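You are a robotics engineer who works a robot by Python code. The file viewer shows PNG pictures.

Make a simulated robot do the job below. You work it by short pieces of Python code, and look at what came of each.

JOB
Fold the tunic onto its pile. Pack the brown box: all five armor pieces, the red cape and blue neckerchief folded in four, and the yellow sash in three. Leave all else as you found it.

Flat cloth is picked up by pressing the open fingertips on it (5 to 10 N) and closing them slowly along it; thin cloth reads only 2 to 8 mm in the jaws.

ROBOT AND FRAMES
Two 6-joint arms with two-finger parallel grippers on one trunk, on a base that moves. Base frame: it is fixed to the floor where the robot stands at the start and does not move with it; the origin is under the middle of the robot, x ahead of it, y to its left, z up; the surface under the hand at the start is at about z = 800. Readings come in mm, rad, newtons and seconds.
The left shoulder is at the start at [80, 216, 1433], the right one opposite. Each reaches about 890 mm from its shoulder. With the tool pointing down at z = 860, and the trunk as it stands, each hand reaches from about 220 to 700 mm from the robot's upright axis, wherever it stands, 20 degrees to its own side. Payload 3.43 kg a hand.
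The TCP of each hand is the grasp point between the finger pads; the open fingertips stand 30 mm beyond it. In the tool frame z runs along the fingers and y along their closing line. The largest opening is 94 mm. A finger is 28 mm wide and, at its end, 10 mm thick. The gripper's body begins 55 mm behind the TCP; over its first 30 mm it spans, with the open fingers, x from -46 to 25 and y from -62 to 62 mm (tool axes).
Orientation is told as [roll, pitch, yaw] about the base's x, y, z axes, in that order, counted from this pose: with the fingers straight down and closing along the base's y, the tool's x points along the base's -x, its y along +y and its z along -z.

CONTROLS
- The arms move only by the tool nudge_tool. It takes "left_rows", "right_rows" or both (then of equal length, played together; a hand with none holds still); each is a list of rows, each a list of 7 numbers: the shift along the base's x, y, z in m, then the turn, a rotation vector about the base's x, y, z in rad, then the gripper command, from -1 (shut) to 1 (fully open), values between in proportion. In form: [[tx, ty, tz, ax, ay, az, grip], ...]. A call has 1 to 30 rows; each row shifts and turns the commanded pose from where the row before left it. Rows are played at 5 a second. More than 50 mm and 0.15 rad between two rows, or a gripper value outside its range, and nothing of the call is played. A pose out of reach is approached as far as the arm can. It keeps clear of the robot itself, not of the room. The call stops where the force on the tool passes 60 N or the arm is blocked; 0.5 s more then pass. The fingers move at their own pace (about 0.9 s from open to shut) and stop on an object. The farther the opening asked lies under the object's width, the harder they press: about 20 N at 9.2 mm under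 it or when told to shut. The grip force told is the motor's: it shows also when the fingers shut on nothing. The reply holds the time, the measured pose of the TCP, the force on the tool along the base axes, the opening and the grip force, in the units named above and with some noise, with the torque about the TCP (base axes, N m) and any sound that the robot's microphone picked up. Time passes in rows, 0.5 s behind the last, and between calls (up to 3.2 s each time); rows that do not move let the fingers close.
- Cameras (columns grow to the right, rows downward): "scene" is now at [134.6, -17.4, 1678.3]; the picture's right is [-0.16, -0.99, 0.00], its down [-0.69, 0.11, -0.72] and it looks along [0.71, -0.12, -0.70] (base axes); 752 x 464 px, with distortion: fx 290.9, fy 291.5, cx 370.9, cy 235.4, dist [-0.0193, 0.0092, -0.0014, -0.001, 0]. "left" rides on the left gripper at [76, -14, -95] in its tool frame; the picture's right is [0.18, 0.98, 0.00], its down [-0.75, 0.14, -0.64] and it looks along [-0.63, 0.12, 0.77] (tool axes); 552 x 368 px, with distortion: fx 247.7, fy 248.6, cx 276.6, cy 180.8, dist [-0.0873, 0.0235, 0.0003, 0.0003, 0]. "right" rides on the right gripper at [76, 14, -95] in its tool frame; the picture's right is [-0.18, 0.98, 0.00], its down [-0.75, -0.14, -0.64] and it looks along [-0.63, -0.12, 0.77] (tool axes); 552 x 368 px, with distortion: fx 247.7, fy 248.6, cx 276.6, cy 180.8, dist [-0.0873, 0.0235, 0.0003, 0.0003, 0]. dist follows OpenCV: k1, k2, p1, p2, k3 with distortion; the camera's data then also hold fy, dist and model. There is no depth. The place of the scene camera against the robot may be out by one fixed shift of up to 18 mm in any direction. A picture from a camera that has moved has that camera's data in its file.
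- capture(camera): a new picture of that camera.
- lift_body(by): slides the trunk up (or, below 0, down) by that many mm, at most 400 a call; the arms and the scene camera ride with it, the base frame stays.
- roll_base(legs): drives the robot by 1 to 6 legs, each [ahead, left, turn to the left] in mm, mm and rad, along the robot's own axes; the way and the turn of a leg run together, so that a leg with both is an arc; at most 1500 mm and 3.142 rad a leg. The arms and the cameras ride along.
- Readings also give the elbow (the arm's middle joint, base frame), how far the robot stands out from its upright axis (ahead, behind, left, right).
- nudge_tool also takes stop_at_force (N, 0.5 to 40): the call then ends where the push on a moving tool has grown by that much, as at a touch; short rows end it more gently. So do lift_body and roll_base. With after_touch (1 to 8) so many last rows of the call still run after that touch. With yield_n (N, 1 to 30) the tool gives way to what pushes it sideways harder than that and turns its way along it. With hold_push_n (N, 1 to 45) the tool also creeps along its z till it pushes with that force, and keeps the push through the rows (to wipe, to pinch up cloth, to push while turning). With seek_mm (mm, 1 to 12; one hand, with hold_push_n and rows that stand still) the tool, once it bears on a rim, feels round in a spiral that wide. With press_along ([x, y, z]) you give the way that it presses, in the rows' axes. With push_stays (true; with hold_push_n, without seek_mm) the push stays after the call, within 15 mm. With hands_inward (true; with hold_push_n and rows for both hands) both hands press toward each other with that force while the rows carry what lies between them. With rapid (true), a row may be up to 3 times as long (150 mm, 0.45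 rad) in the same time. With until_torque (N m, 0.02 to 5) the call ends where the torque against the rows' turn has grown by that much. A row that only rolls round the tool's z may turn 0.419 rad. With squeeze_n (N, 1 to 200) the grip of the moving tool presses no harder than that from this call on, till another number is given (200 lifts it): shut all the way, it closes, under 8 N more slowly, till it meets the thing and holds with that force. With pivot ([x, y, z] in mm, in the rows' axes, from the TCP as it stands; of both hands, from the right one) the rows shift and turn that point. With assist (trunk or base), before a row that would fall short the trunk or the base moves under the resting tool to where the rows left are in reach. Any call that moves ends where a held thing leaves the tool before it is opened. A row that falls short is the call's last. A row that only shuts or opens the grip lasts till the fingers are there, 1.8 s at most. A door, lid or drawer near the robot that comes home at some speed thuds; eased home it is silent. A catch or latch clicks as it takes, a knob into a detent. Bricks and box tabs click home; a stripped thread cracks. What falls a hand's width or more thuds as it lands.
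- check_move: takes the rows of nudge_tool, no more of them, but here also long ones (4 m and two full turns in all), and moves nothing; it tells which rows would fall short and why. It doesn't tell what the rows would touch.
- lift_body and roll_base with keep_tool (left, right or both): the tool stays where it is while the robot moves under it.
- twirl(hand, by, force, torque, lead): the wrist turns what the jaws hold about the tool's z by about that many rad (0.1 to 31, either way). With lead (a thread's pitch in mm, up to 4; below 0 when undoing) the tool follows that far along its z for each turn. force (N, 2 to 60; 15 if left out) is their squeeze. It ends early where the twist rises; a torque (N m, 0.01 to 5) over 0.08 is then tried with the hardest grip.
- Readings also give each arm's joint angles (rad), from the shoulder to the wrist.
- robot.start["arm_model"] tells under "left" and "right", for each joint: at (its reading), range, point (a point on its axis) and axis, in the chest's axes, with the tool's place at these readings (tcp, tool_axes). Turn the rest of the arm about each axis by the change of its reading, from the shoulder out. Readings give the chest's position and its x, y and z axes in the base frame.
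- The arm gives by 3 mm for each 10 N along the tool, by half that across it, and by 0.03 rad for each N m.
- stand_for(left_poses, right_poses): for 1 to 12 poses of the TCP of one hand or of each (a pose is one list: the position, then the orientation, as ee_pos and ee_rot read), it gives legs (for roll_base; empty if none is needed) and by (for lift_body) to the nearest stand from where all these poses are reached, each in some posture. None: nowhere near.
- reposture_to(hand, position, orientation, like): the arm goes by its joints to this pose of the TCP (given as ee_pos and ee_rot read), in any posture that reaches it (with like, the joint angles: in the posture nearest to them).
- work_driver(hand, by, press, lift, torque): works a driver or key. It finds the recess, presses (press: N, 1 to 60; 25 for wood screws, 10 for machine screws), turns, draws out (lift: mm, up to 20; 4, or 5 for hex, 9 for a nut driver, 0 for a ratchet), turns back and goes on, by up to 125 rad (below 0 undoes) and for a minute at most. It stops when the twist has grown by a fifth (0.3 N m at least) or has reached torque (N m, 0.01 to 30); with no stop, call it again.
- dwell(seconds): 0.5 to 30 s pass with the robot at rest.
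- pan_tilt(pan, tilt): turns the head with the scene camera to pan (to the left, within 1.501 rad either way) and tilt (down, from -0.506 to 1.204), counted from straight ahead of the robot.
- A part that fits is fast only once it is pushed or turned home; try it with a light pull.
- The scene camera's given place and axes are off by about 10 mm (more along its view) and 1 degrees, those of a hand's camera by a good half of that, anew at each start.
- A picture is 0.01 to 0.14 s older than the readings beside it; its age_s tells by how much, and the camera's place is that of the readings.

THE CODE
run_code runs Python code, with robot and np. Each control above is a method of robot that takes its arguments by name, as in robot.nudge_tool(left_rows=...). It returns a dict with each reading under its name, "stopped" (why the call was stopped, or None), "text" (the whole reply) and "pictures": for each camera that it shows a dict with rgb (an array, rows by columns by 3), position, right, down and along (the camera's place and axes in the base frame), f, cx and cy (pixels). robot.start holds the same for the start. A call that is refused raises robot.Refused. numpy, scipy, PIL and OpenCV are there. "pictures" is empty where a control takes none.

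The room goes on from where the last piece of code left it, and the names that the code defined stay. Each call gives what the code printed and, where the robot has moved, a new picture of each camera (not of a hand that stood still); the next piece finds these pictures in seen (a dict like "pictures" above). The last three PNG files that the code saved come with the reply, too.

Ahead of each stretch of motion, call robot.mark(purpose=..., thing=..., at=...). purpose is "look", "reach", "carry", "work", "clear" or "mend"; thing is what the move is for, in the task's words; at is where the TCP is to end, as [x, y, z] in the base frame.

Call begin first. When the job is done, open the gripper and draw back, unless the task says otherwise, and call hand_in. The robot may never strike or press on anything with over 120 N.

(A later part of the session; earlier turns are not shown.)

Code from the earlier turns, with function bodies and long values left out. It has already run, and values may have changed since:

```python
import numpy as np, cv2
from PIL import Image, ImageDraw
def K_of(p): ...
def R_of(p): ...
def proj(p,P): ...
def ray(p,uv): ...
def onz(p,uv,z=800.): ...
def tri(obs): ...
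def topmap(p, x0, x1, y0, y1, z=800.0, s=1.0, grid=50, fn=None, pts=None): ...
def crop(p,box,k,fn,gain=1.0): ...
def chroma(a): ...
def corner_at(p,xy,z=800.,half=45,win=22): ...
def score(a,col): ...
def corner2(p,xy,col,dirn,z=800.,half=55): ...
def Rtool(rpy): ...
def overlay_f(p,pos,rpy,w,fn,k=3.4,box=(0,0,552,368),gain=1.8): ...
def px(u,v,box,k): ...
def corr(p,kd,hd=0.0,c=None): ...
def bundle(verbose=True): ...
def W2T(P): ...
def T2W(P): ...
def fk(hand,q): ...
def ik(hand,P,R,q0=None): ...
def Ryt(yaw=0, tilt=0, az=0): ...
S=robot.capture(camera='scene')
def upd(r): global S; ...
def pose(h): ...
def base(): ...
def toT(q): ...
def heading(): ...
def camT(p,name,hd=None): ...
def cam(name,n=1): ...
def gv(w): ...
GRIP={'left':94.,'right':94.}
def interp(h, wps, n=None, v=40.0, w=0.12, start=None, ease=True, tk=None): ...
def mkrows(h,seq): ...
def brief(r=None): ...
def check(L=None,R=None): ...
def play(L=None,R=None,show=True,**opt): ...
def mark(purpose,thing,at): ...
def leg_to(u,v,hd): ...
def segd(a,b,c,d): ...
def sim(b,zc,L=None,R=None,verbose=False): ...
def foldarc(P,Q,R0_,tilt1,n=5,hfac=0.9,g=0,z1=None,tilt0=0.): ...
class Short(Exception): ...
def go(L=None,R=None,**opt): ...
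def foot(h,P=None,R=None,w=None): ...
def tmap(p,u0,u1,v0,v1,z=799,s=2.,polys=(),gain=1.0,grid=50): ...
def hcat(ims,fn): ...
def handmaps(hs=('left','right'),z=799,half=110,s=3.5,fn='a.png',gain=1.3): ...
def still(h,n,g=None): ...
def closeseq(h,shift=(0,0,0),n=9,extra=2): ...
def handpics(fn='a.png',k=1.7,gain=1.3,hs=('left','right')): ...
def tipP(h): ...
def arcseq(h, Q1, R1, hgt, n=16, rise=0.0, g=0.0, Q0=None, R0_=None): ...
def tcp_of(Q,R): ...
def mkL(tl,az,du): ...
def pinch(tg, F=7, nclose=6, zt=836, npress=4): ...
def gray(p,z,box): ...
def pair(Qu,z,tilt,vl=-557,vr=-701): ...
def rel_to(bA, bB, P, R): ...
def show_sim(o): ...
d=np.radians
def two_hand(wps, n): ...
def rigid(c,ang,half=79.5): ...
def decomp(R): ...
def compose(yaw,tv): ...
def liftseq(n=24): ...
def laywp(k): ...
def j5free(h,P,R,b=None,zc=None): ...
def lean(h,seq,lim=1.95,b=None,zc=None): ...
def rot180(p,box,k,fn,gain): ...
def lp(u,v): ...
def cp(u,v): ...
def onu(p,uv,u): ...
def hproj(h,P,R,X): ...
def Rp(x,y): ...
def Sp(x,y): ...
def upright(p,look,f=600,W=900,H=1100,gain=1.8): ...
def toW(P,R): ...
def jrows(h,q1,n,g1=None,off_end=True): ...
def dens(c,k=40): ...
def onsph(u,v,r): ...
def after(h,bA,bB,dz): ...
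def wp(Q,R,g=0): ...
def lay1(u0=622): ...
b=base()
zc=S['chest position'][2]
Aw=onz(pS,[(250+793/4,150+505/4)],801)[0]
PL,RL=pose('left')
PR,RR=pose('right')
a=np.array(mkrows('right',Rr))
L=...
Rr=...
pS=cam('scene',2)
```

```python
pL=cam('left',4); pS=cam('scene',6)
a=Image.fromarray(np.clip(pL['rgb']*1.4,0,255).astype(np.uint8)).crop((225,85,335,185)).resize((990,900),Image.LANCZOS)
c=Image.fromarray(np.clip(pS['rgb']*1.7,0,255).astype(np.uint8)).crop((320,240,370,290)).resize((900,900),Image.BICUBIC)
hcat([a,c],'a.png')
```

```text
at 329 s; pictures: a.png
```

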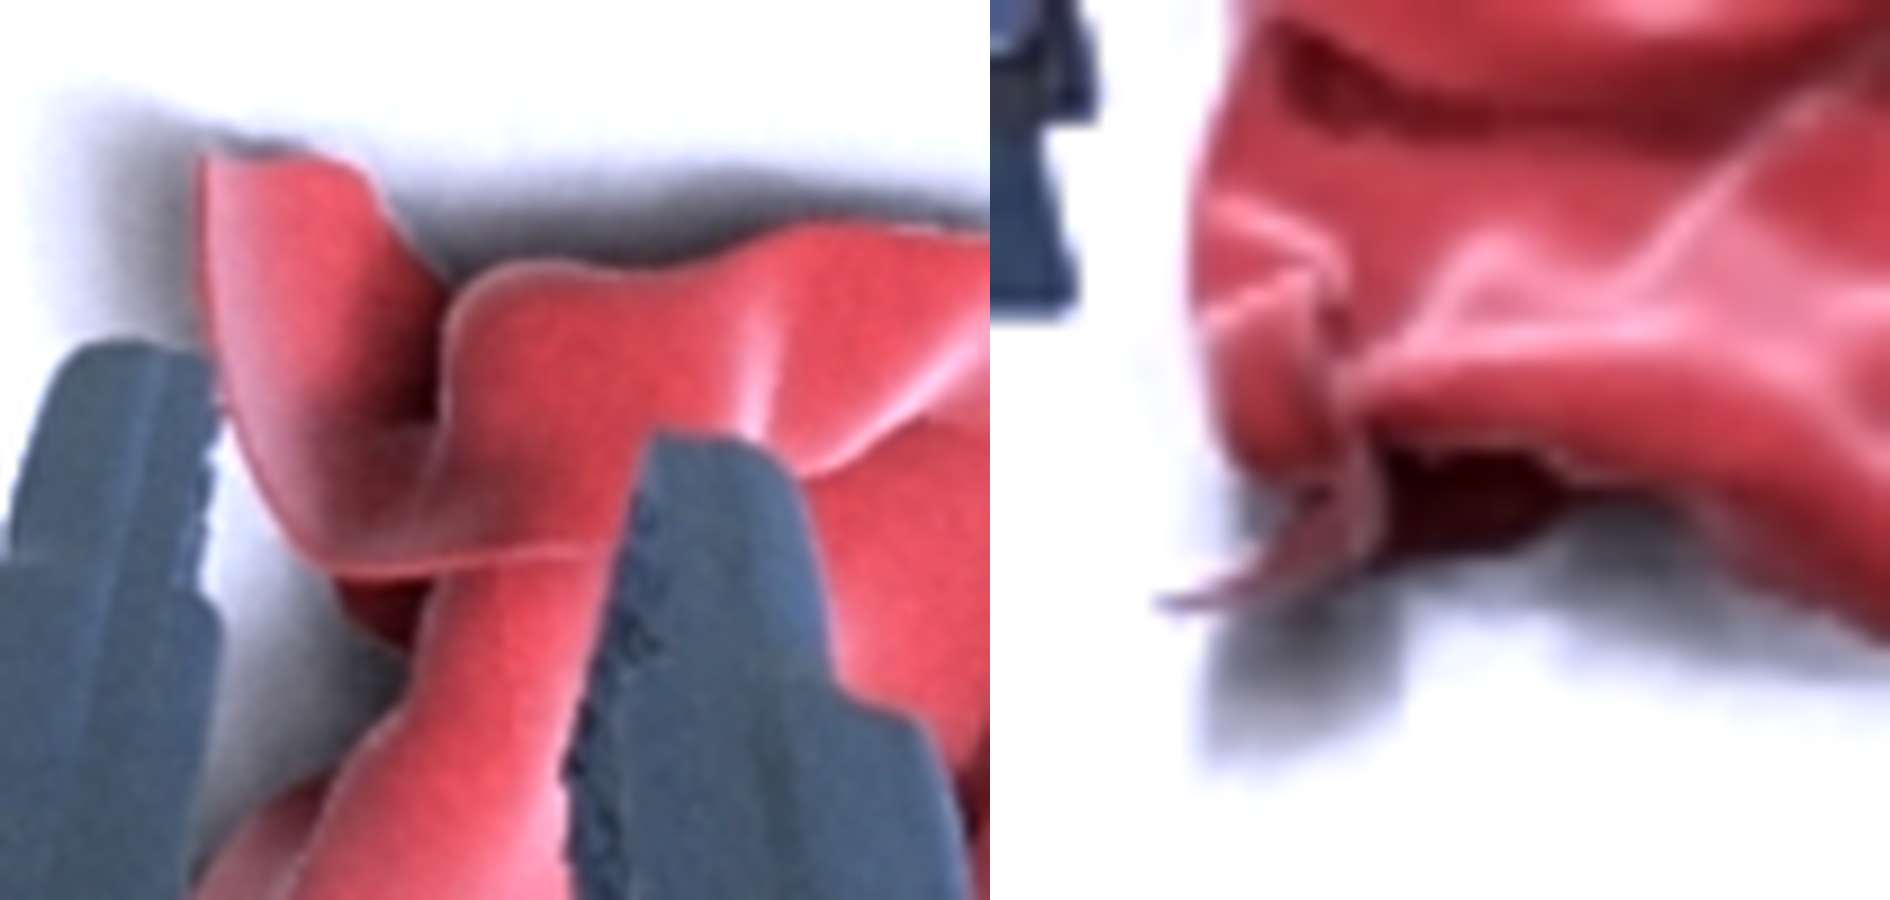

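```python
def Lp(x,y): return (225+x/9-0.5,85+y/9-0.5)
def Sp(x,y): return (320+(x-990)/18-0.5,240+y/18-0.5)
for nm,a,c in [('tip',Lp(203,155),Sp(1153,602)),('bend',Lp(370,572),Sp(1375,535)),('fold',Lp(470,285),Sp(1245,470))]:
    X,e=tri([(pL,a),(pS,c)]); print(nm,X.round(),e)
for z in (800,815,830): print(z,[onz(pL,[Lp(*q)],z)[0][:2].round().tolist() for q in [(203,155),(215,350),(300,550),(350,165),(450,290),(470,285)]])
pR=cam('right',3); print(onz(pR,[(288,56)],802), onz(pS,[(448.2,276.3)],802))
```

```text
tip [ 679. -478.  822.] [array([0.3, 0.5]), array([-0.1,  0.1])]
bend [ 699. -519.  823.] [array([-3.9, -4.6]), array([ 1.1, -1.7])]
fold [ 710. -491.  815.] [array([0.4, 0.6]), array([-0.1,  0.2])]
800 [[678.0, -487.0], [682.0, -511.0], [695.0, -537.0], [694.0, -485.0], [708.0, -498.0], [710.0, -497.0]]
815 [[678.0, -481.0], [682.0, -503.0], [695.0, -528.0], [694.0, -479.0], [707.0, -491.0], [709.0, -490.0]]
830 [[679.0, -475.0], [683.0, -496.0], [695.0, -518.0], [694.0, -473.0], [706.0, -485.0], [708.0, -484.0]]
[[ 676.96302663 -860.20542109  802.        ]] [[ 677.87443253 -856.97658935  802.        ]]
at 329 s; pictures: none, as the robot has not moved
```

```python
RLy=Ryt(d(-90)); RRy=Ryt(d(90))
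L=interp('left',[((686,-483,885),RLy,29),((684.5,-485,848),RLy,29)],n=7)
Rr=interp('right',[((693,-842,880),RRy,24),((693,-842,848),RRy,24)],n=7)
mark('reach','red cape',(693,-842,832))
go(L,Rr,show=False)
r=pinch({'left':((684.5,-485),RLy,29,(2,0)),'right':((693,-842),RRy,24,(10,0))})
handpics(gain=1.5)
```

```text
pressed {'left': (np.float64(832.6), 6.2), 'right': (np.float64(831.4), 6.4)}
t=335.5 stopped=None base=[109.081, -631.796, 0.001] chest z=1404.9
 left: P=[686.4, -484.6, 832.6] z=[0.01, -0.01, -1.0] y=[1.0, 0.0, 0.01] F=[2.1, 1.3, 6.3] w=2.0 gf=20.2 q=[-0.133, 0.438, 0.0, 1.075, 0.007, -1.501, -1.436]
 right: P=[702.3, -841.8, 831.4] z=[0.01, 0.0, -1.0] y=[-1.0, -0.0, -0.01] F=[0.6, 0.2, 7.9] w=1.7 gf=1.9 q=[-0.012, 0.485, 0.0, 0.995, 0.0, -1.473, -1.56]
 left joints allow a turn about the tool's z of: [1.571, -4.363] | right joints allow a turn about the tool's z of: [4.538, -1.396]
at 336 s; pictures: scene, right, left, a.png
```

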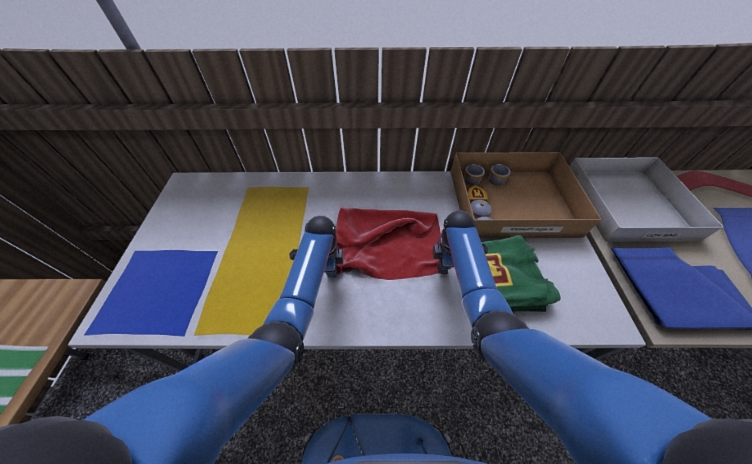

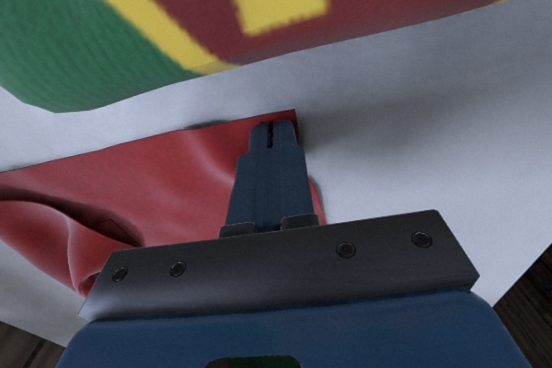

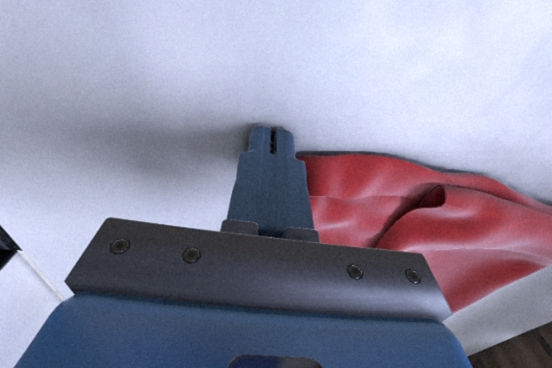

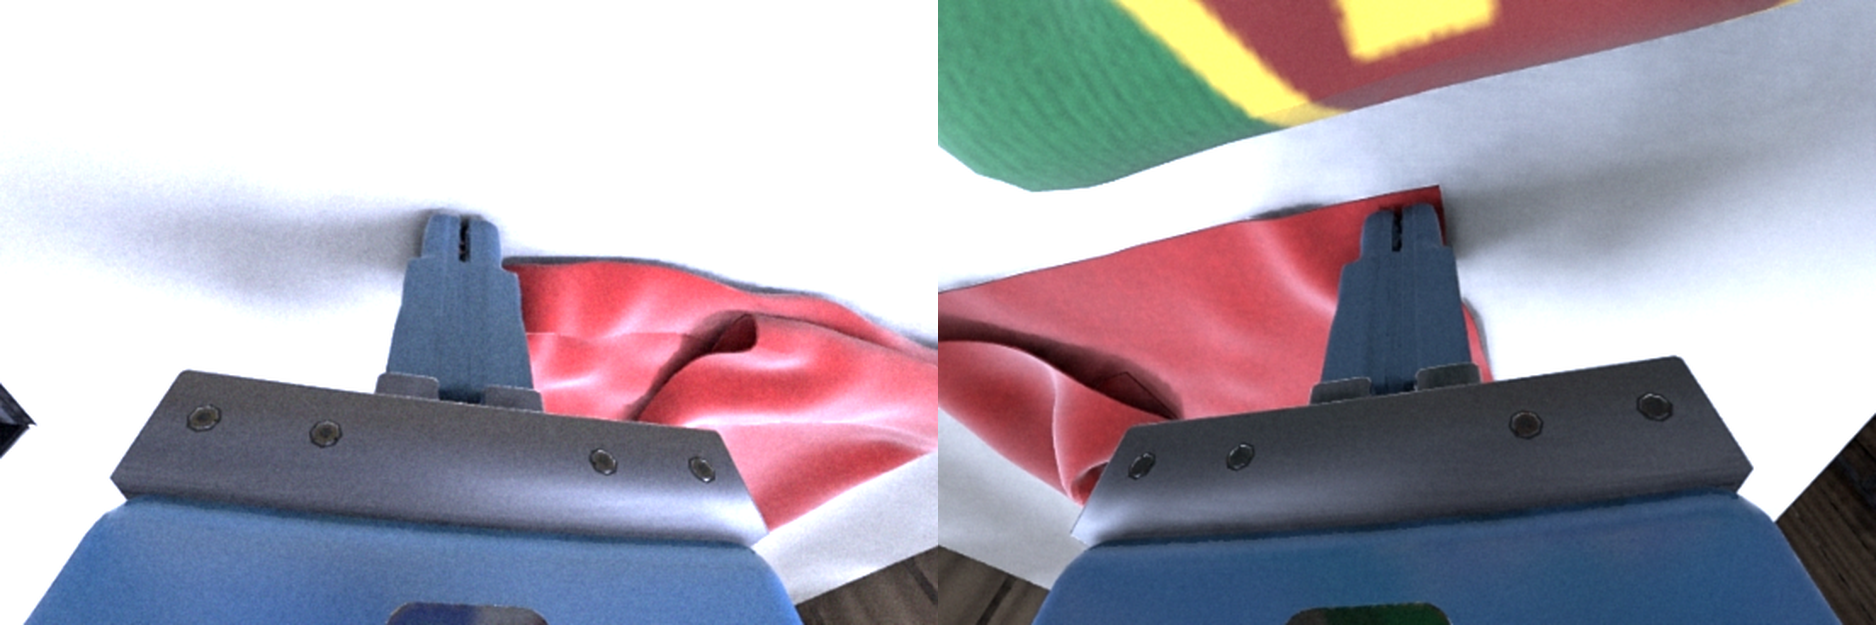

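```python
PL,RL=pose('left'); PR,RR=pose('right')
L=still('left',1)+interp('left',[((690,-478,865),RLy,0),((700,-462,915),RLy,0)],n=7)
Rr=still('right',1)+interp('right',[((702,-842,865),RRy,0),((700,-838,915),RRy,0)],n=7)
mark('work','red cape',Rr[-1][0])
r=go(L,Rr)
handpics(gain=1.5)
pS=cam('scene',2); crop(pS,(270,170,500,330),4.5,'b.png',1.6)
```

```text
t=337.5 stopped=None base=[109.081, -631.796, 0.001] chest z=1404.8
 left: P=[700.1, -461.5, 911.0] z=[-0.01, 0.0, -1.0] y=[1.0, -0.0, -0.01] F=[0.0, 0.2, -2.1] w=2.0 gf=19.8 q=[-0.087, 0.469, 0.0, 1.274, -0.002, -1.754, -1.487]
 right: P=[701.2, -838.4, 910.6] z=[-0.01, -0.0, -1.0] y=[-1.0, -0.0, 0.01] F=[3.2, 0.0, -1.4] w=0.7 gf=0.0 q=[-0.019, 0.464, 0.0, 1.279, 0.0, -1.752, -1.555]
 left joints allow a turn about the tool's z of: [1.396, -4.363] | right joints allow a turn about the tool's z of: [4.538, -1.396]
at 338 s; pictures: scene, right, left, a.png, b.png
```

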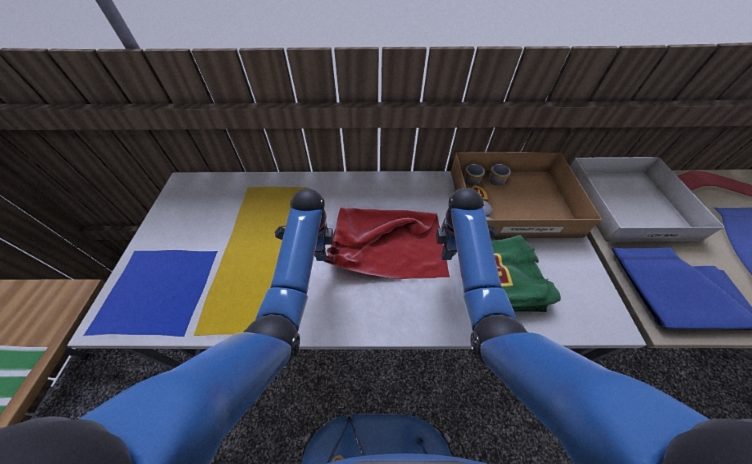

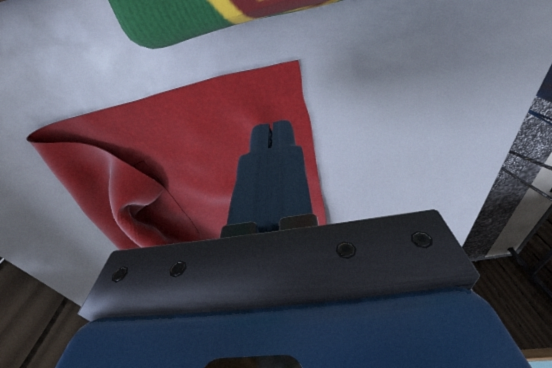

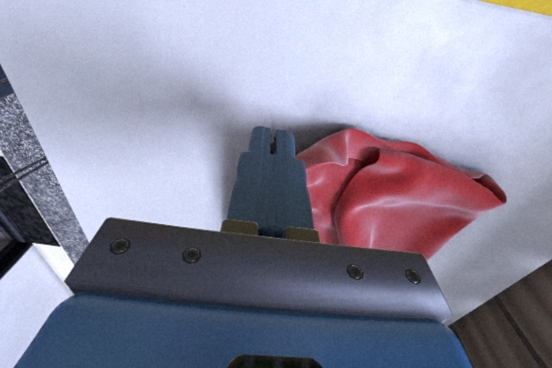

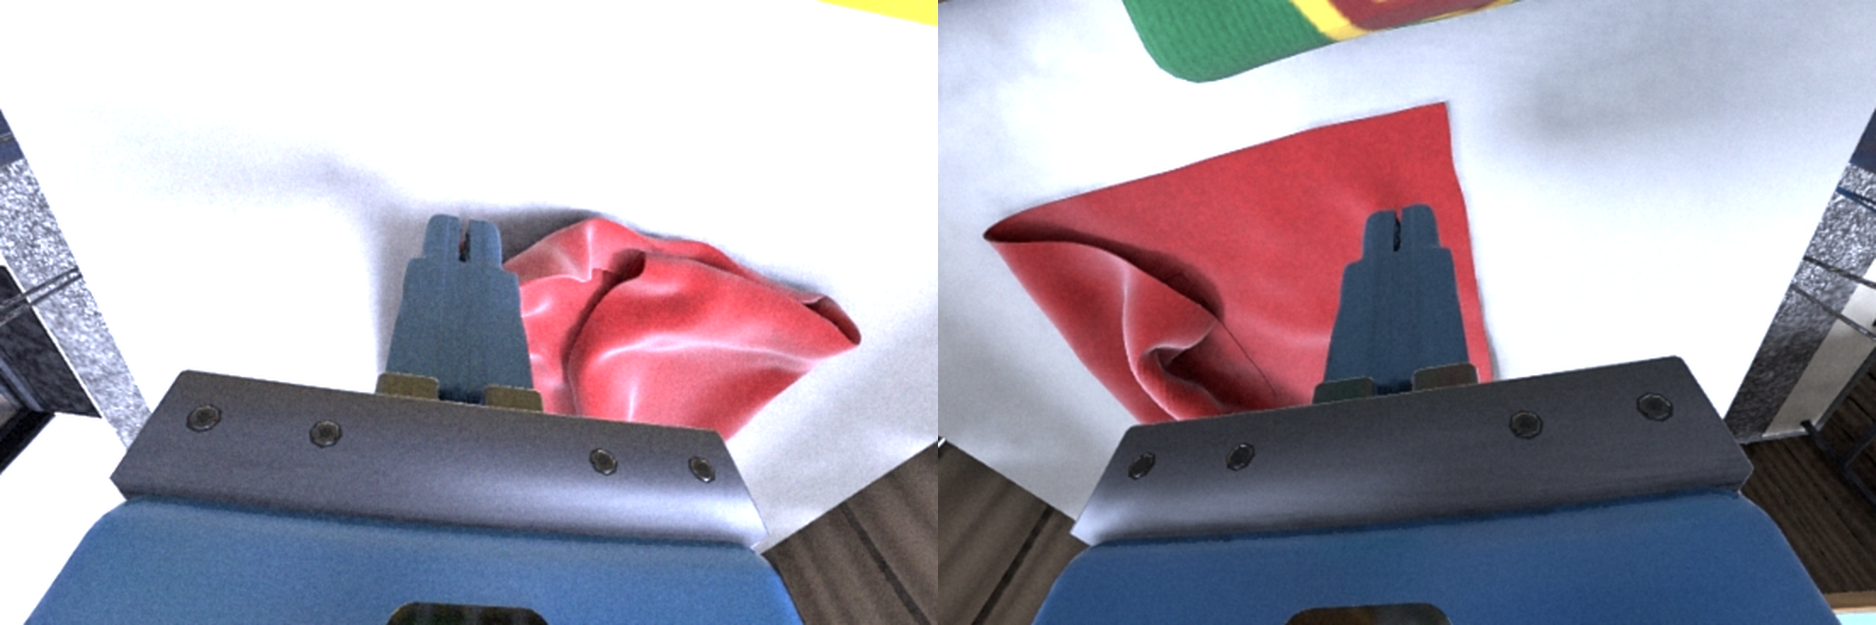

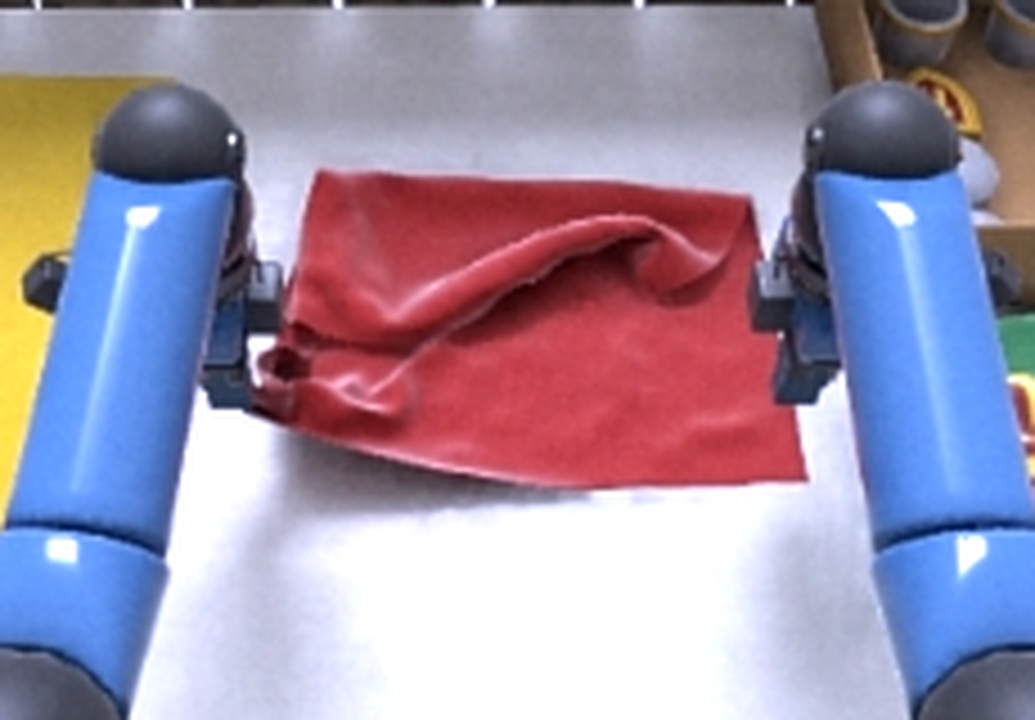

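```python
handmaps(hs=('right',),half=90,s=5,gain=1.5)
pR=cam('right',3); print(onz(pR,[(298.5,60)],802)); print(S['text'])
```

```text
[[ 677.87102409 -862.35521868  802.        ]]
time: 337.5
left_ee_pos: [671.2, -502.7, 911.0]
left_ee_rot: [-0.011, 0.002, -1.635]
left_contact_force: [0.0, 0.2, -2.1]
left_torque: [0.01, -0.03, -0.2]
left_width: 2.0
left_gripper_force: 19.8
left_joint angles: [-0.087, 0.469, 0.0, 1.274, -0.002, -1.754, -1.487]
left_elbow: [357.0, -456.0, 1096.0]
right_ee_pos: [649.7, -878.9, 910.6]
right_ee_rot: [0.007, 0.0, 1.513]
right_contact_force: [3.2, 0.0, -1.4]
right_torque: [-0.6, 0.73, -0.36]
right_width: 0.7
right_gripper_force: 0.0
right_joint angles: [-0.019, 0.464, 0.0, 1.279, 0.0, -1.752, -1.555]
right_elbow: [332.0, -866.0, 1096.0]
left joints allow a turn about the tool's z of: [1.396, -4.363]
right joints allow a turn about the tool's z of: [4.538, -1.396]
trunk travel left (down, up): [-735.0, 105.0]
robot x, y, heading: [71.0, -637.2, -0.059]
stands out: [640.0, 410.0, 340.0, 330.0]
chest position: [70.2, -637.9, 1404.8]
chest axes: [[0.9982, -0.0599, -0.0005], [0.0599, 0.9982, 0.0], [0.0005, 0.0, 1.0]]
head pan, tilt: [-0.002, 0.951]
at 338 s; pictures: a.png
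```

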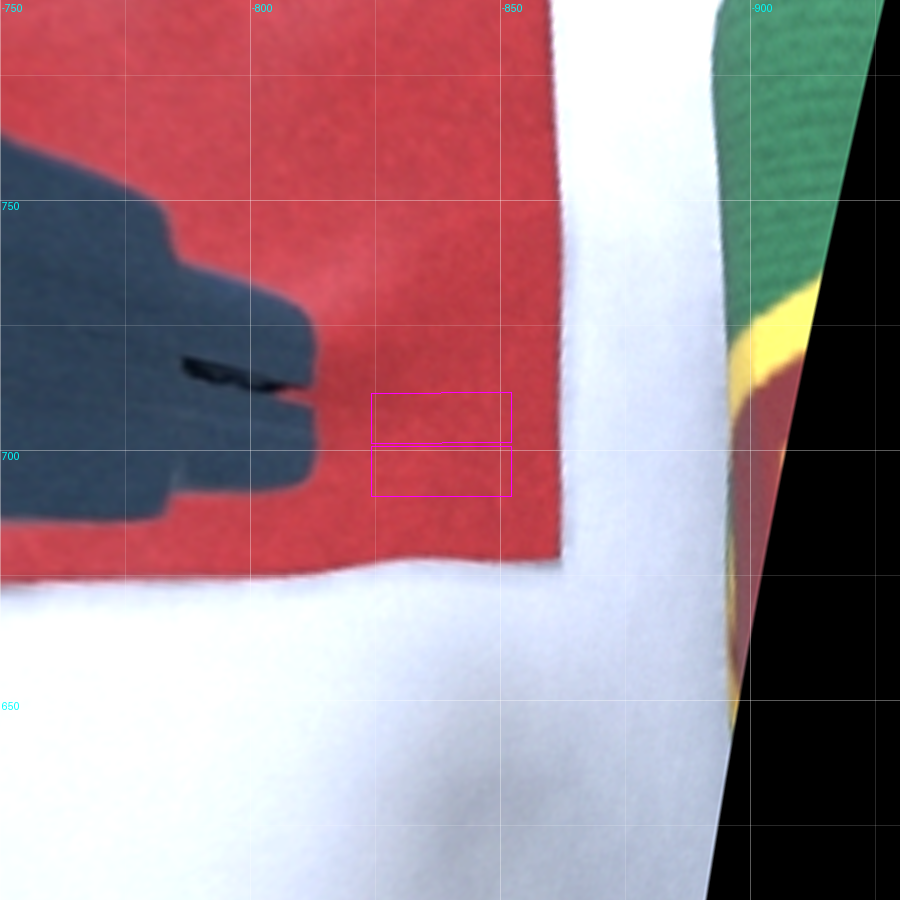

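```python
mark('mend','red cape',(705,-846,832))
Rr=interp('right',[((704,-845,880),RRy,38),((705,-846,850),RRy,40)],n=6)
go(None,Rr,show=False)
r=pinch({'right':((705,-846),RRy,40,(6,0))},F=8,nclose=8)
handpics(hs=('right',),gain=1.5,k=2)
```

```text
pressed {'right': (np.float64(831.4), 7.6)}
t=350.3 stopped=None base=[109.087, -631.896, 0.001] chest z=1404.8
 left: P=[698.9, -461.5, 911.2] z=[-0.01, 0.0, -1.0] y=[1.0, -0.0, -0.01] F=[1.7, 0.8, -1.3] w=2.0 gf=20.3 q=[-0.087, 0.469, 0.0, 1.272, -0.002, -1.752, -1.487]
 right: P=[710.8, -845.3, 831.4] z=[0.0, -0.0, -1.0] y=[-1.0, -0.0, -0.0] F=[1.9, 0.2, 7.9] w=6.5 gf=2.1 q=[-0.005, 0.52, 0.0, 0.937, -0.002, -1.456, -1.566]
 right joints allow a turn about the tool's z of: [4.538, -1.396]
at 350 s; pictures: scene, right, a.png
```

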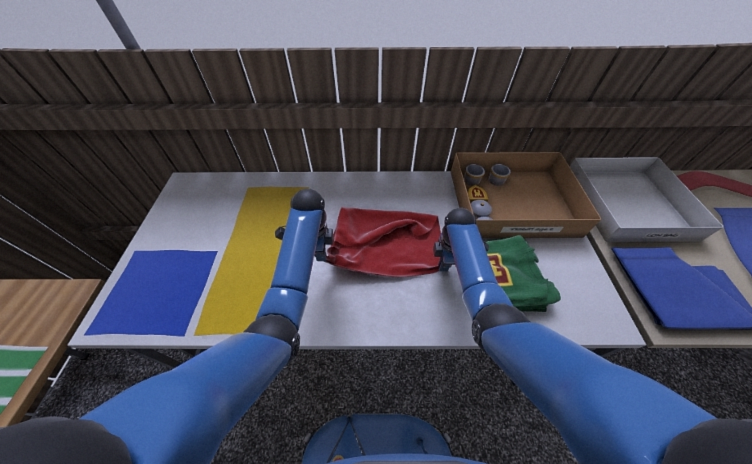

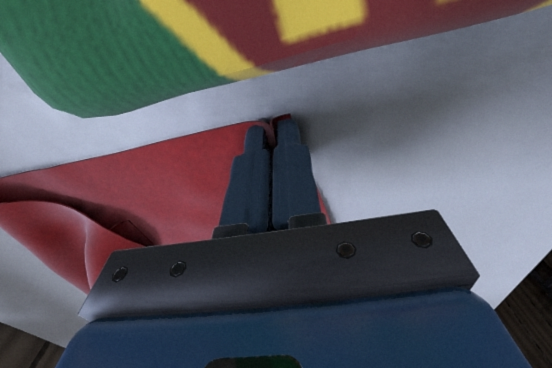

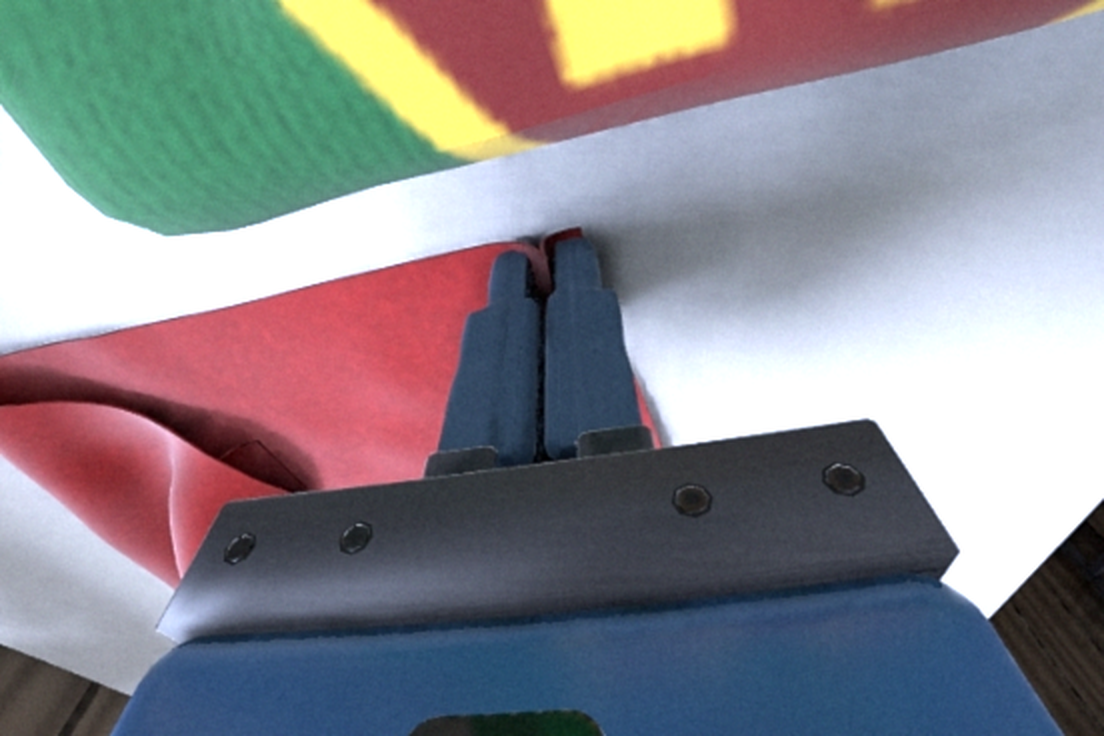

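```python
print(mkrows('right',still('right',1,0)),GRIP); print(S['text'][:1500])
r=play(None,still('right',2,0),squeeze_n=200)
```

```text
[[0.0, 0.0, 0.0, 0.0, 0.0, 0.0, -1.0]] {'left': np.float64(0.0), 'right': np.float64(0.0)}
time: 350.3
left_ee_pos: [670.0, -502.6, 911.2]
left_ee_rot: [-0.009, 0.002, -1.635]
left_contact_force: [1.7, 0.8, -1.3]
left_mean force: [1.73, 0.92, -1.23]
left_torque: [-0.08, 0.28, 0.0]
left_width: 2.0
left_gripper_force: 20.3
left_joint angles: [-0.087, 0.469, 0.0, 1.272, -0.002, -1.752, -1.487]
left_elbow: [357.0, -456.0, 1096.0]
right_ee_pos: [658.8, -886.4, 831.4]
right_ee_rot: [-0.002, 0.002, 1.511]
right_contact_force: [1.9, 0.2, 7.9]
right_mean force: [1.99, 0.22, 7.85]
right_torque: [-0.66, 0.55, -0.19]
right_width: 6.5
right_gripper_force: 2.1
right_joint angles: [-0.005, 0.52, 0.0, 0.937, -0.002, -1.456, -1.566]
right_elbow: [348.0, -869.0, 1107.0]
right joints allow a turn about the tool's z of: [4.538, -1.396]
trunk travel left (down, up): [-735.0, 105.0]
robot x, y, heading: [71.0, -637.3, -0.059]
stands out: [650.0, 410.0, 340.0, 330.0]
chest position: [68.5, -637.5, 1404.8]
chest axes: [[0.9982, -0.0599, 0.0008], [0.0599, 0.9982, -0.0002], [-0.0008, 0.0003, 1.0]]
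head pan, tilt: [-0.002, 0.951]
t=350.8 stopped=None base=[109.087, -631.896, 0.001] chest z=1404.8
 left: P=[699.0, -461.6, 911.2] z=[-0.01, 0.0, -1.0] y=[1.0, -0.0, -0.01] F=[1.6, 0.9, -1.3] w=2.0 gf=20.2 q=[-0.087, 0.469, 0.0, 1.272, -0.002, -1.752, -1.487]
 right: P=[710.8, -845.3, 831.4] z=[0.0, -0.0, -1.0] y=[-1.0, -0.0, -0.0] F=[2.2, 0.2, 7.9] w=6.5 gf=2.1 q=[-0.005, 0.52, 0.0, 0.937, -0.002, -1.456, -1.566]
 right joints allow a turn about the tool's z of: [4.538, -1.396]
at 351 s; pictures: scene
```

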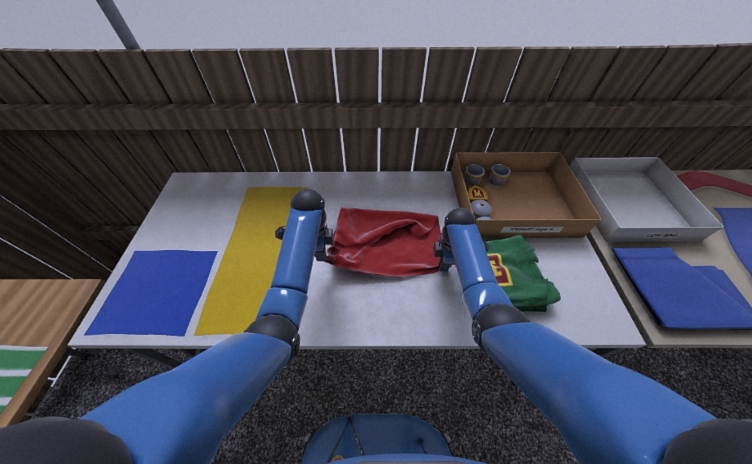

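```python
Rr=interp('right',[((709,-845,860),RRy,0),((704,-843,912),RRy,0)],n=7)
mark('work','red cape',Rr[-1][0])
r=go(None,Rr)
handpics(gain=1.5)
pS=cam('scene',2); crop(pS,(270,170,500,330),4.5,'b.png',1.6)
```

```text
t=352.6 stopped=None base=[109.081, -631.796, 0.001] chest z=1404.8
 left: P=[699.9, -461.8, 910.7] z=[-0.01, 0.0, -1.0] y=[1.0, -0.0, -0.01] F=[0.1, 1.3, -0.8] w=2.0 gf=19.9 q=[-0.087, 0.469, 0.0, 1.274, -0.002, -1.752, -1.487]
 right: P=[702.8, -843.2, 907.1] z=[-0.0, -0.0, -1.0] y=[-1.0, -0.0, 0.0] F=[1.9, 0.0, -0.2] w=2.7 gf=19.7 q=[-0.01, 0.466, 0.0, 1.267, -0.002, -1.733, -1.562]
 right joints allow a turn about the tool's z of: [4.538, -1.396]
at 353 s; pictures: scene, right, a.png, b.png
```

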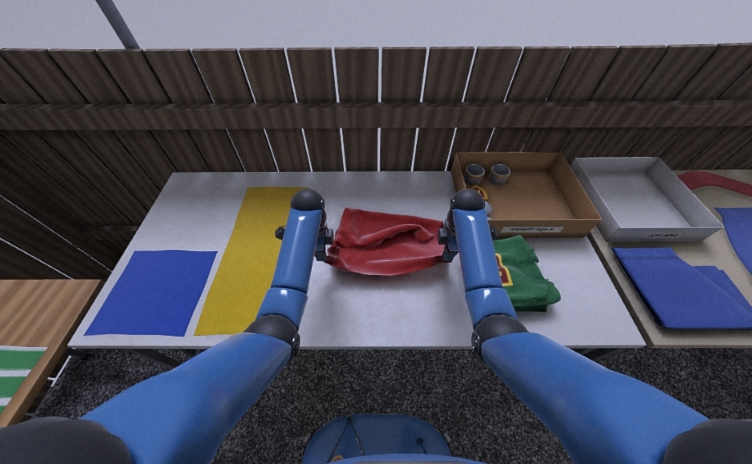

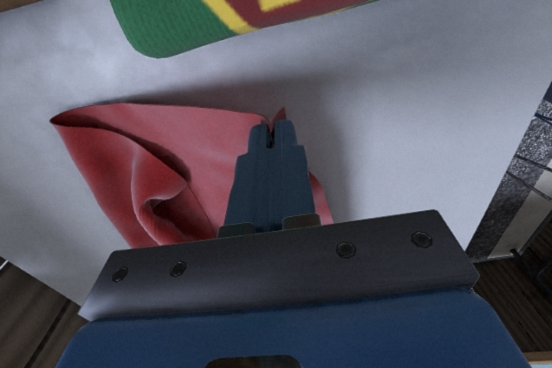

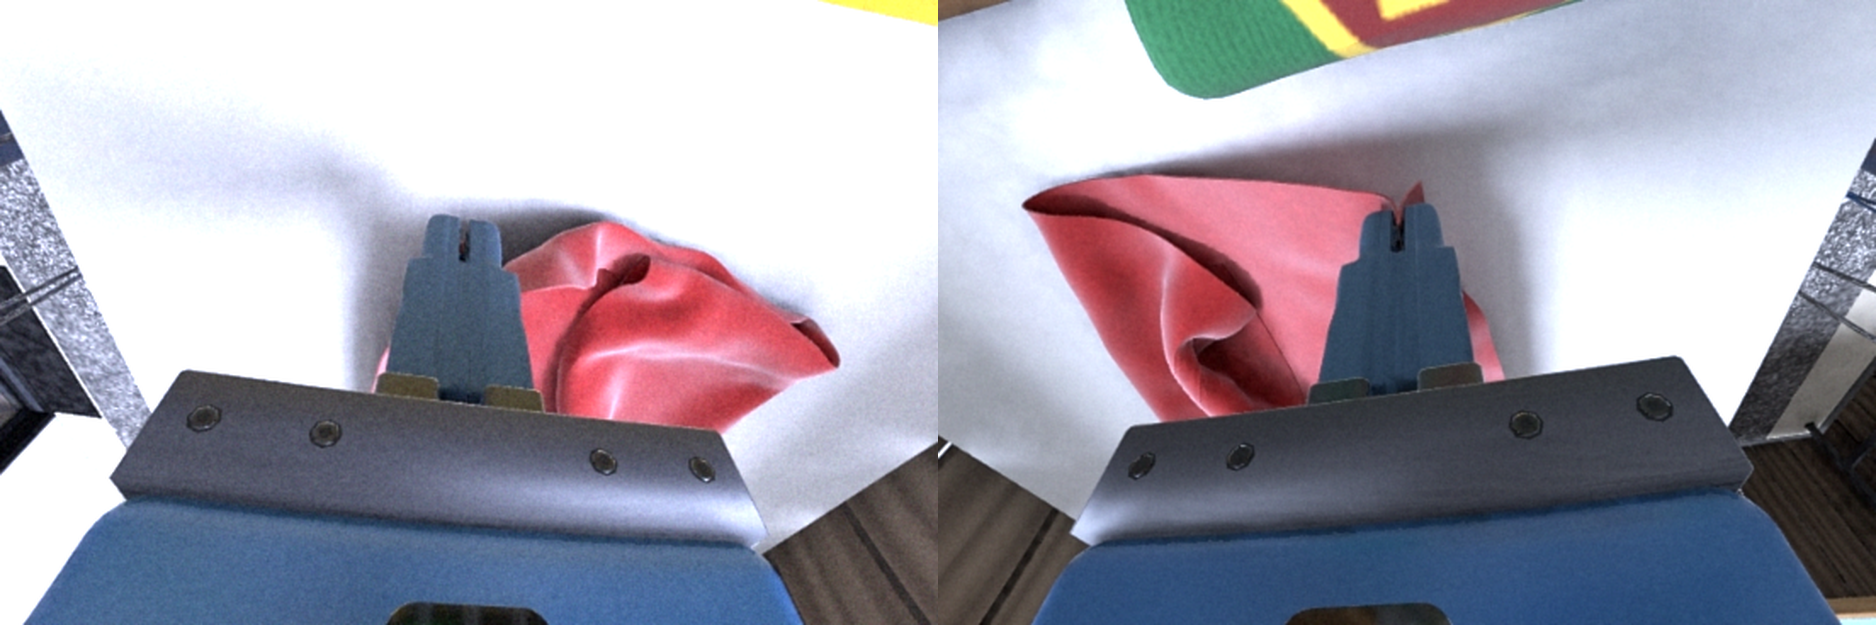

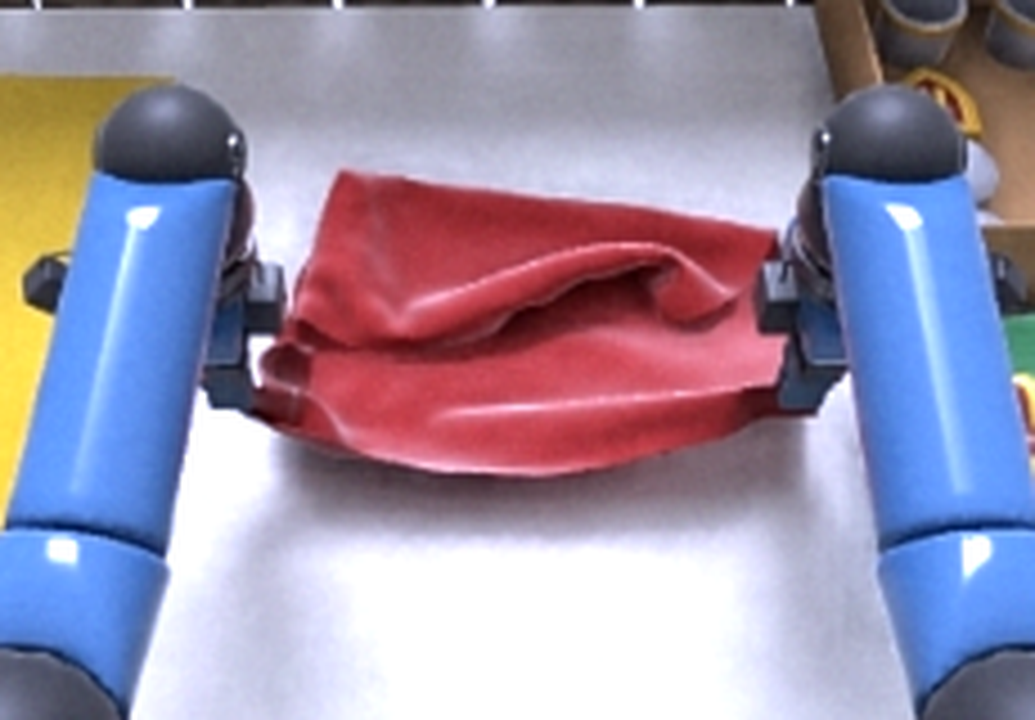

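```python
b=base(); zc=S['chest position'][2]
L=interp('left',[wp((745,-448,1050),Ryt(d(-90),0.45,0)),wp((770,-443,1290),Ryt(d(-90),0.95,0))],n=16)
Rr=interp('right',[wp((745,-832,1050),Ryt(d(90),0.45,0)),wp((770,-829,1290),Ryt(d(90),0.95,0))],n=16)
show_sim(sim(b,zc,L,Rr))
mark('work','red cape',Rr[-1][0])
r=go(L,Rr)
handpics(gain=1.7)
pS=cam('scene',2); crop(pS,(250,70,530,300),4.5,'b.png',1.7)
```

```text
err 0.0 0.0 elbow 1.34 2.12 1.33 2.13 j5 -1.83 -1.83 col 332.0 337.0 gap 381.0
t=356.3 stopped=None base=[109.087, -631.896, 0.001] chest z=1404.8
 left: P=[751.6, -442.7, 1302.9] z=[0.81, 0.0, -0.58] y=[0.58, 0.0, 0.81] F=[2.3, 1.0, -2.0] w=2.0 gf=19.9 q=[-0.066, 0.651, 0.0, 2.124, -0.058, -1.824, -1.545]
 right: P=[753.2, -829.3, 1303.2] z=[0.81, 0.01, -0.58] y=[-0.58, 0.0, -0.81] F=[0.3, 3.8, 0.2] w=2.7 gf=20.3 q=[-0.044, 0.654, 0.0, 2.119, -0.031, -1.824, -1.553]
 left joints allow a turn about the tool's z of: [1.396, -4.538] | right joints allow a turn about the tool's z of: [4.538, -1.396]
at 357 s; pictures: scene, right, left, a.png, b.png
```

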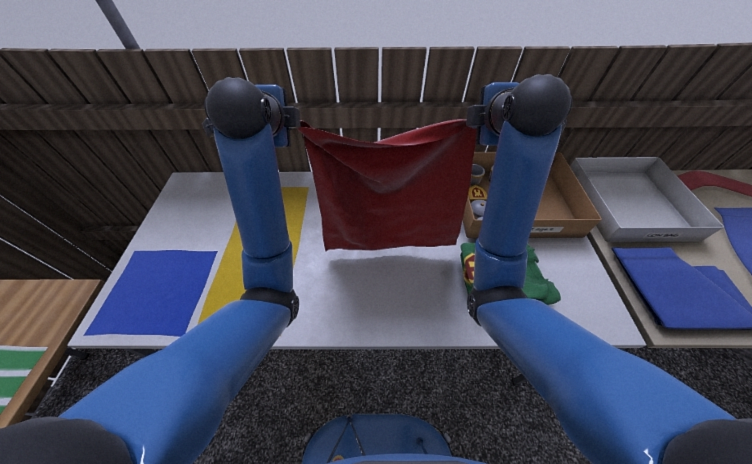

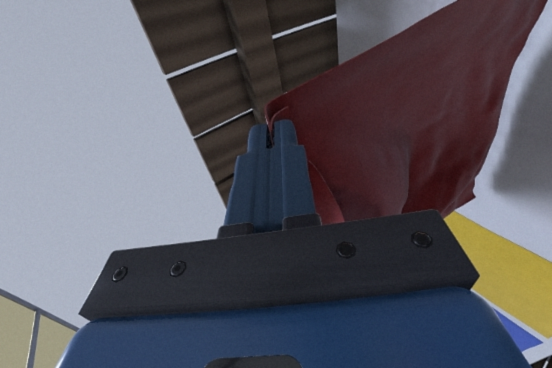

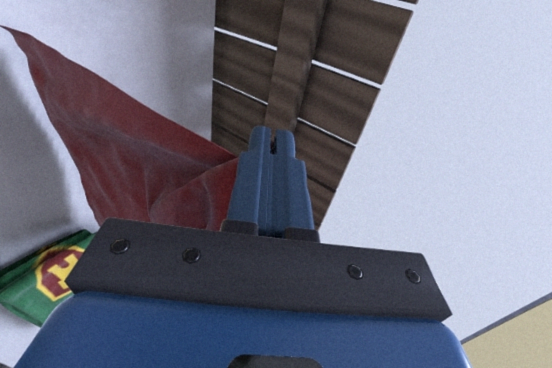

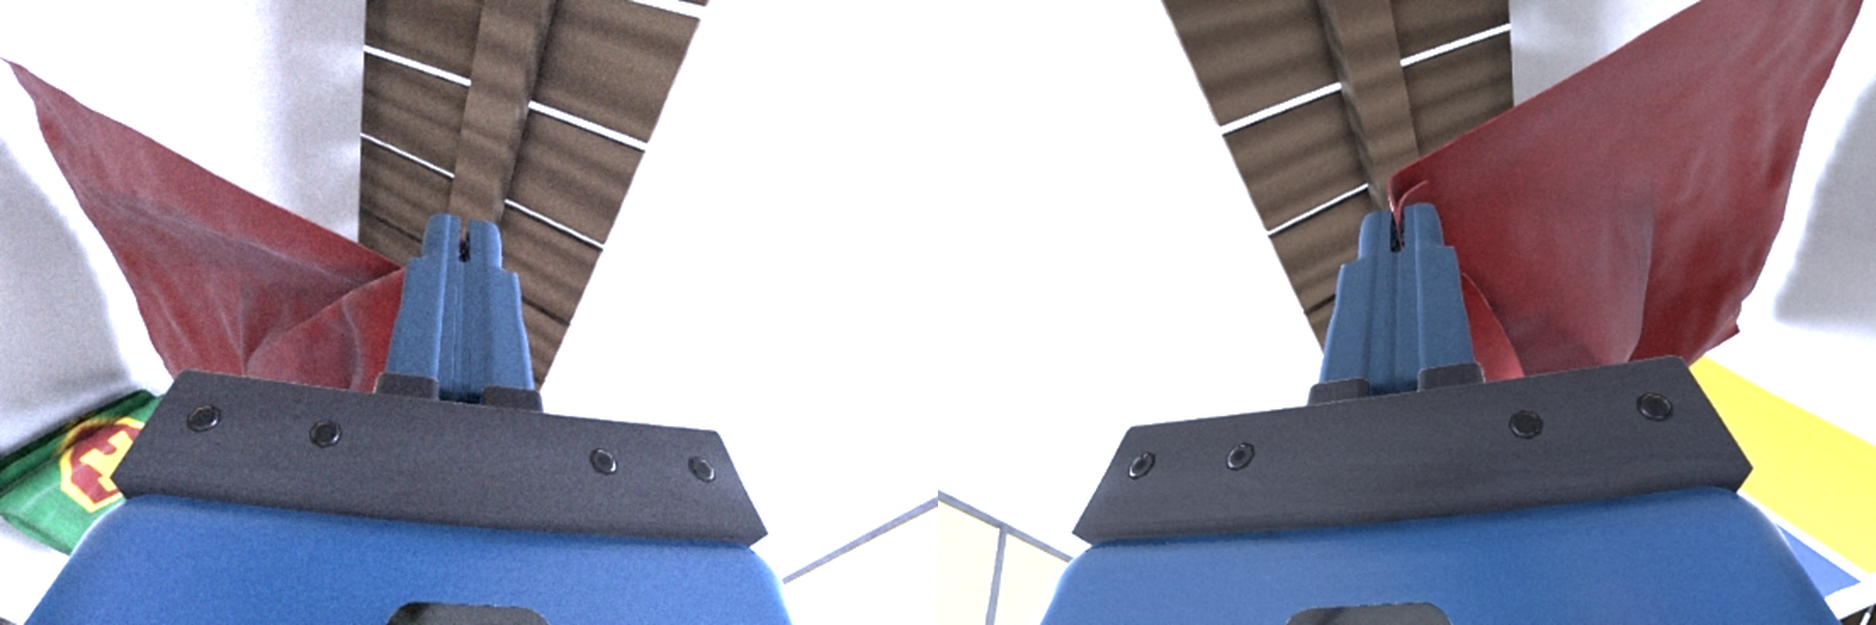

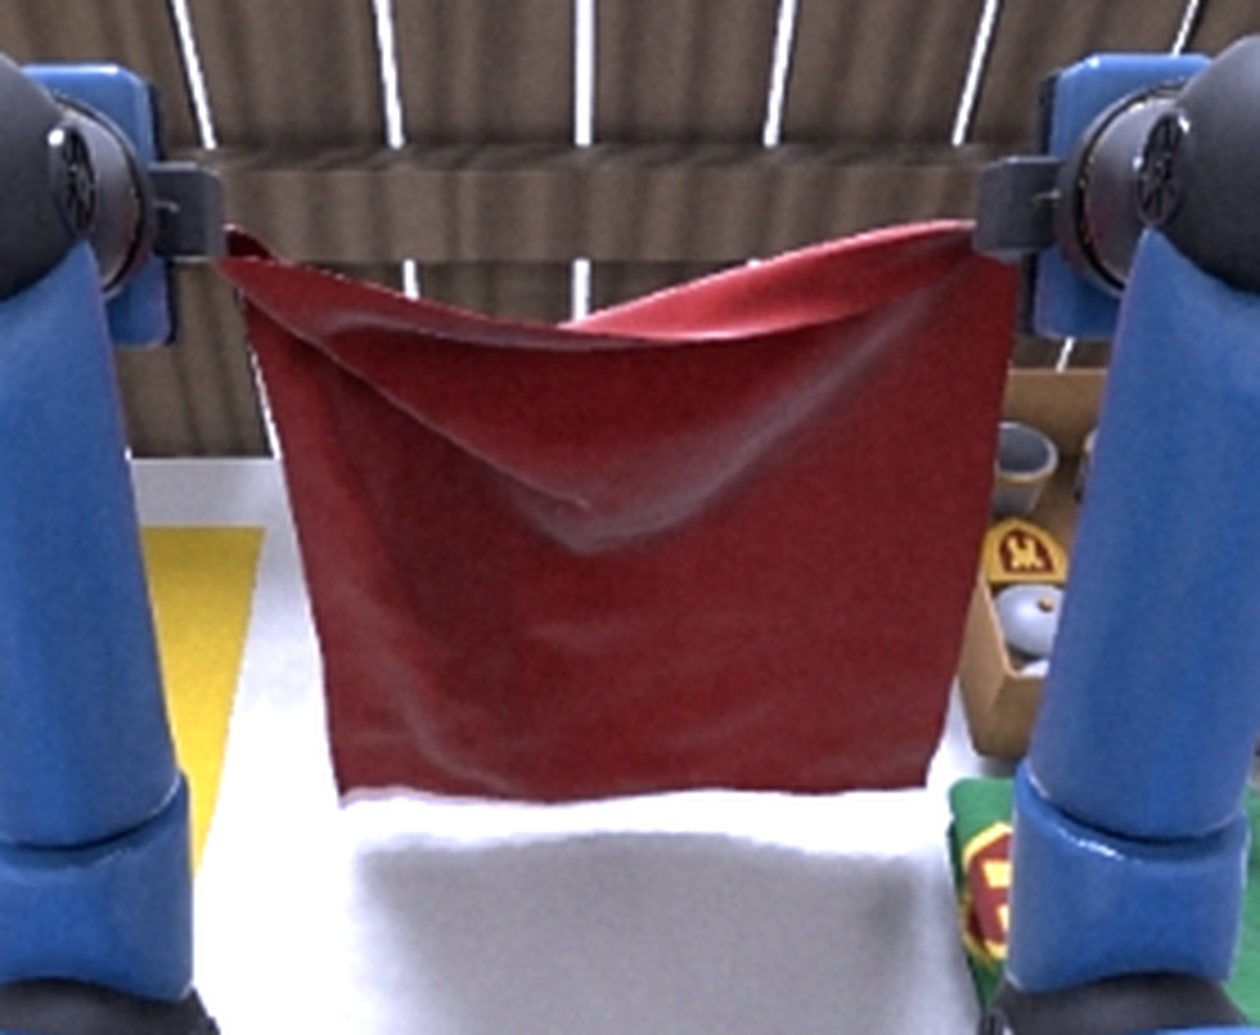

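```python
pS=cam('scene',3); pL=cam('left',2); pR=cam('right',2)
def S45(x,y): return (250+x/4.5-0.5,70+y/4.5-0.5)
for q in [(342,806),(925,788),(600,798),(225,245),(1018,262),(640,340)]:
    print(q,[np.round(onu(pS,[S45(*q)],u)[0]).tolist() for u in (750,770,790)])
print(tri([(pS,S45(342,806)),(pL,(1,26))]), tri([(pS,S45(342,806)),(pR,(475,195))]))
crop(pS,(285,105,345,160),14,'b.png',2.2)
crop(pL,(120,100,300,240),6,'a.png',2.4)
```

```text
(342, 806) [[750.0, -466.0, 854.0], [770.0, -461.0, 824.0], [790.0, -455.0, 795.0]]
(925, 788) [[750.0, -875.0, 874.0], [770.0, -885.0, 846.0], [790.0, -894.0, 817.0]]
(600, 798) [[750.0, -649.0, 863.0], [770.0, -650.0, 834.0], [790.0, -651.0, 805.0]]
(225, 245) [[750.0, -473.0, 1293.0], [770.0, -467.0, 1280.0], [790.0, -462.0, 1267.0]]
(1018, 262) [[750.0, -825.0, 1283.0], [770.0, -833.0, 1270.0], [790.0, -841.0, 1257.0]]
(640, 340) [[750.0, -658.0, 1242.0], [770.0, -660.0, 1228.0], [790.0, -661.0, 1213.0]]
(array([ 760.50020451, -463.75342052,  839.03934633]), [array([ 0.1, -0.1]), array([-0.5, -0.4])]) (array([ 761.05042165, -463.92499131,  833.66446379]), [array([0.4, 0.7]), array([-1.3,  0.4])])
at 360 s; pictures: b.png, a.png
```

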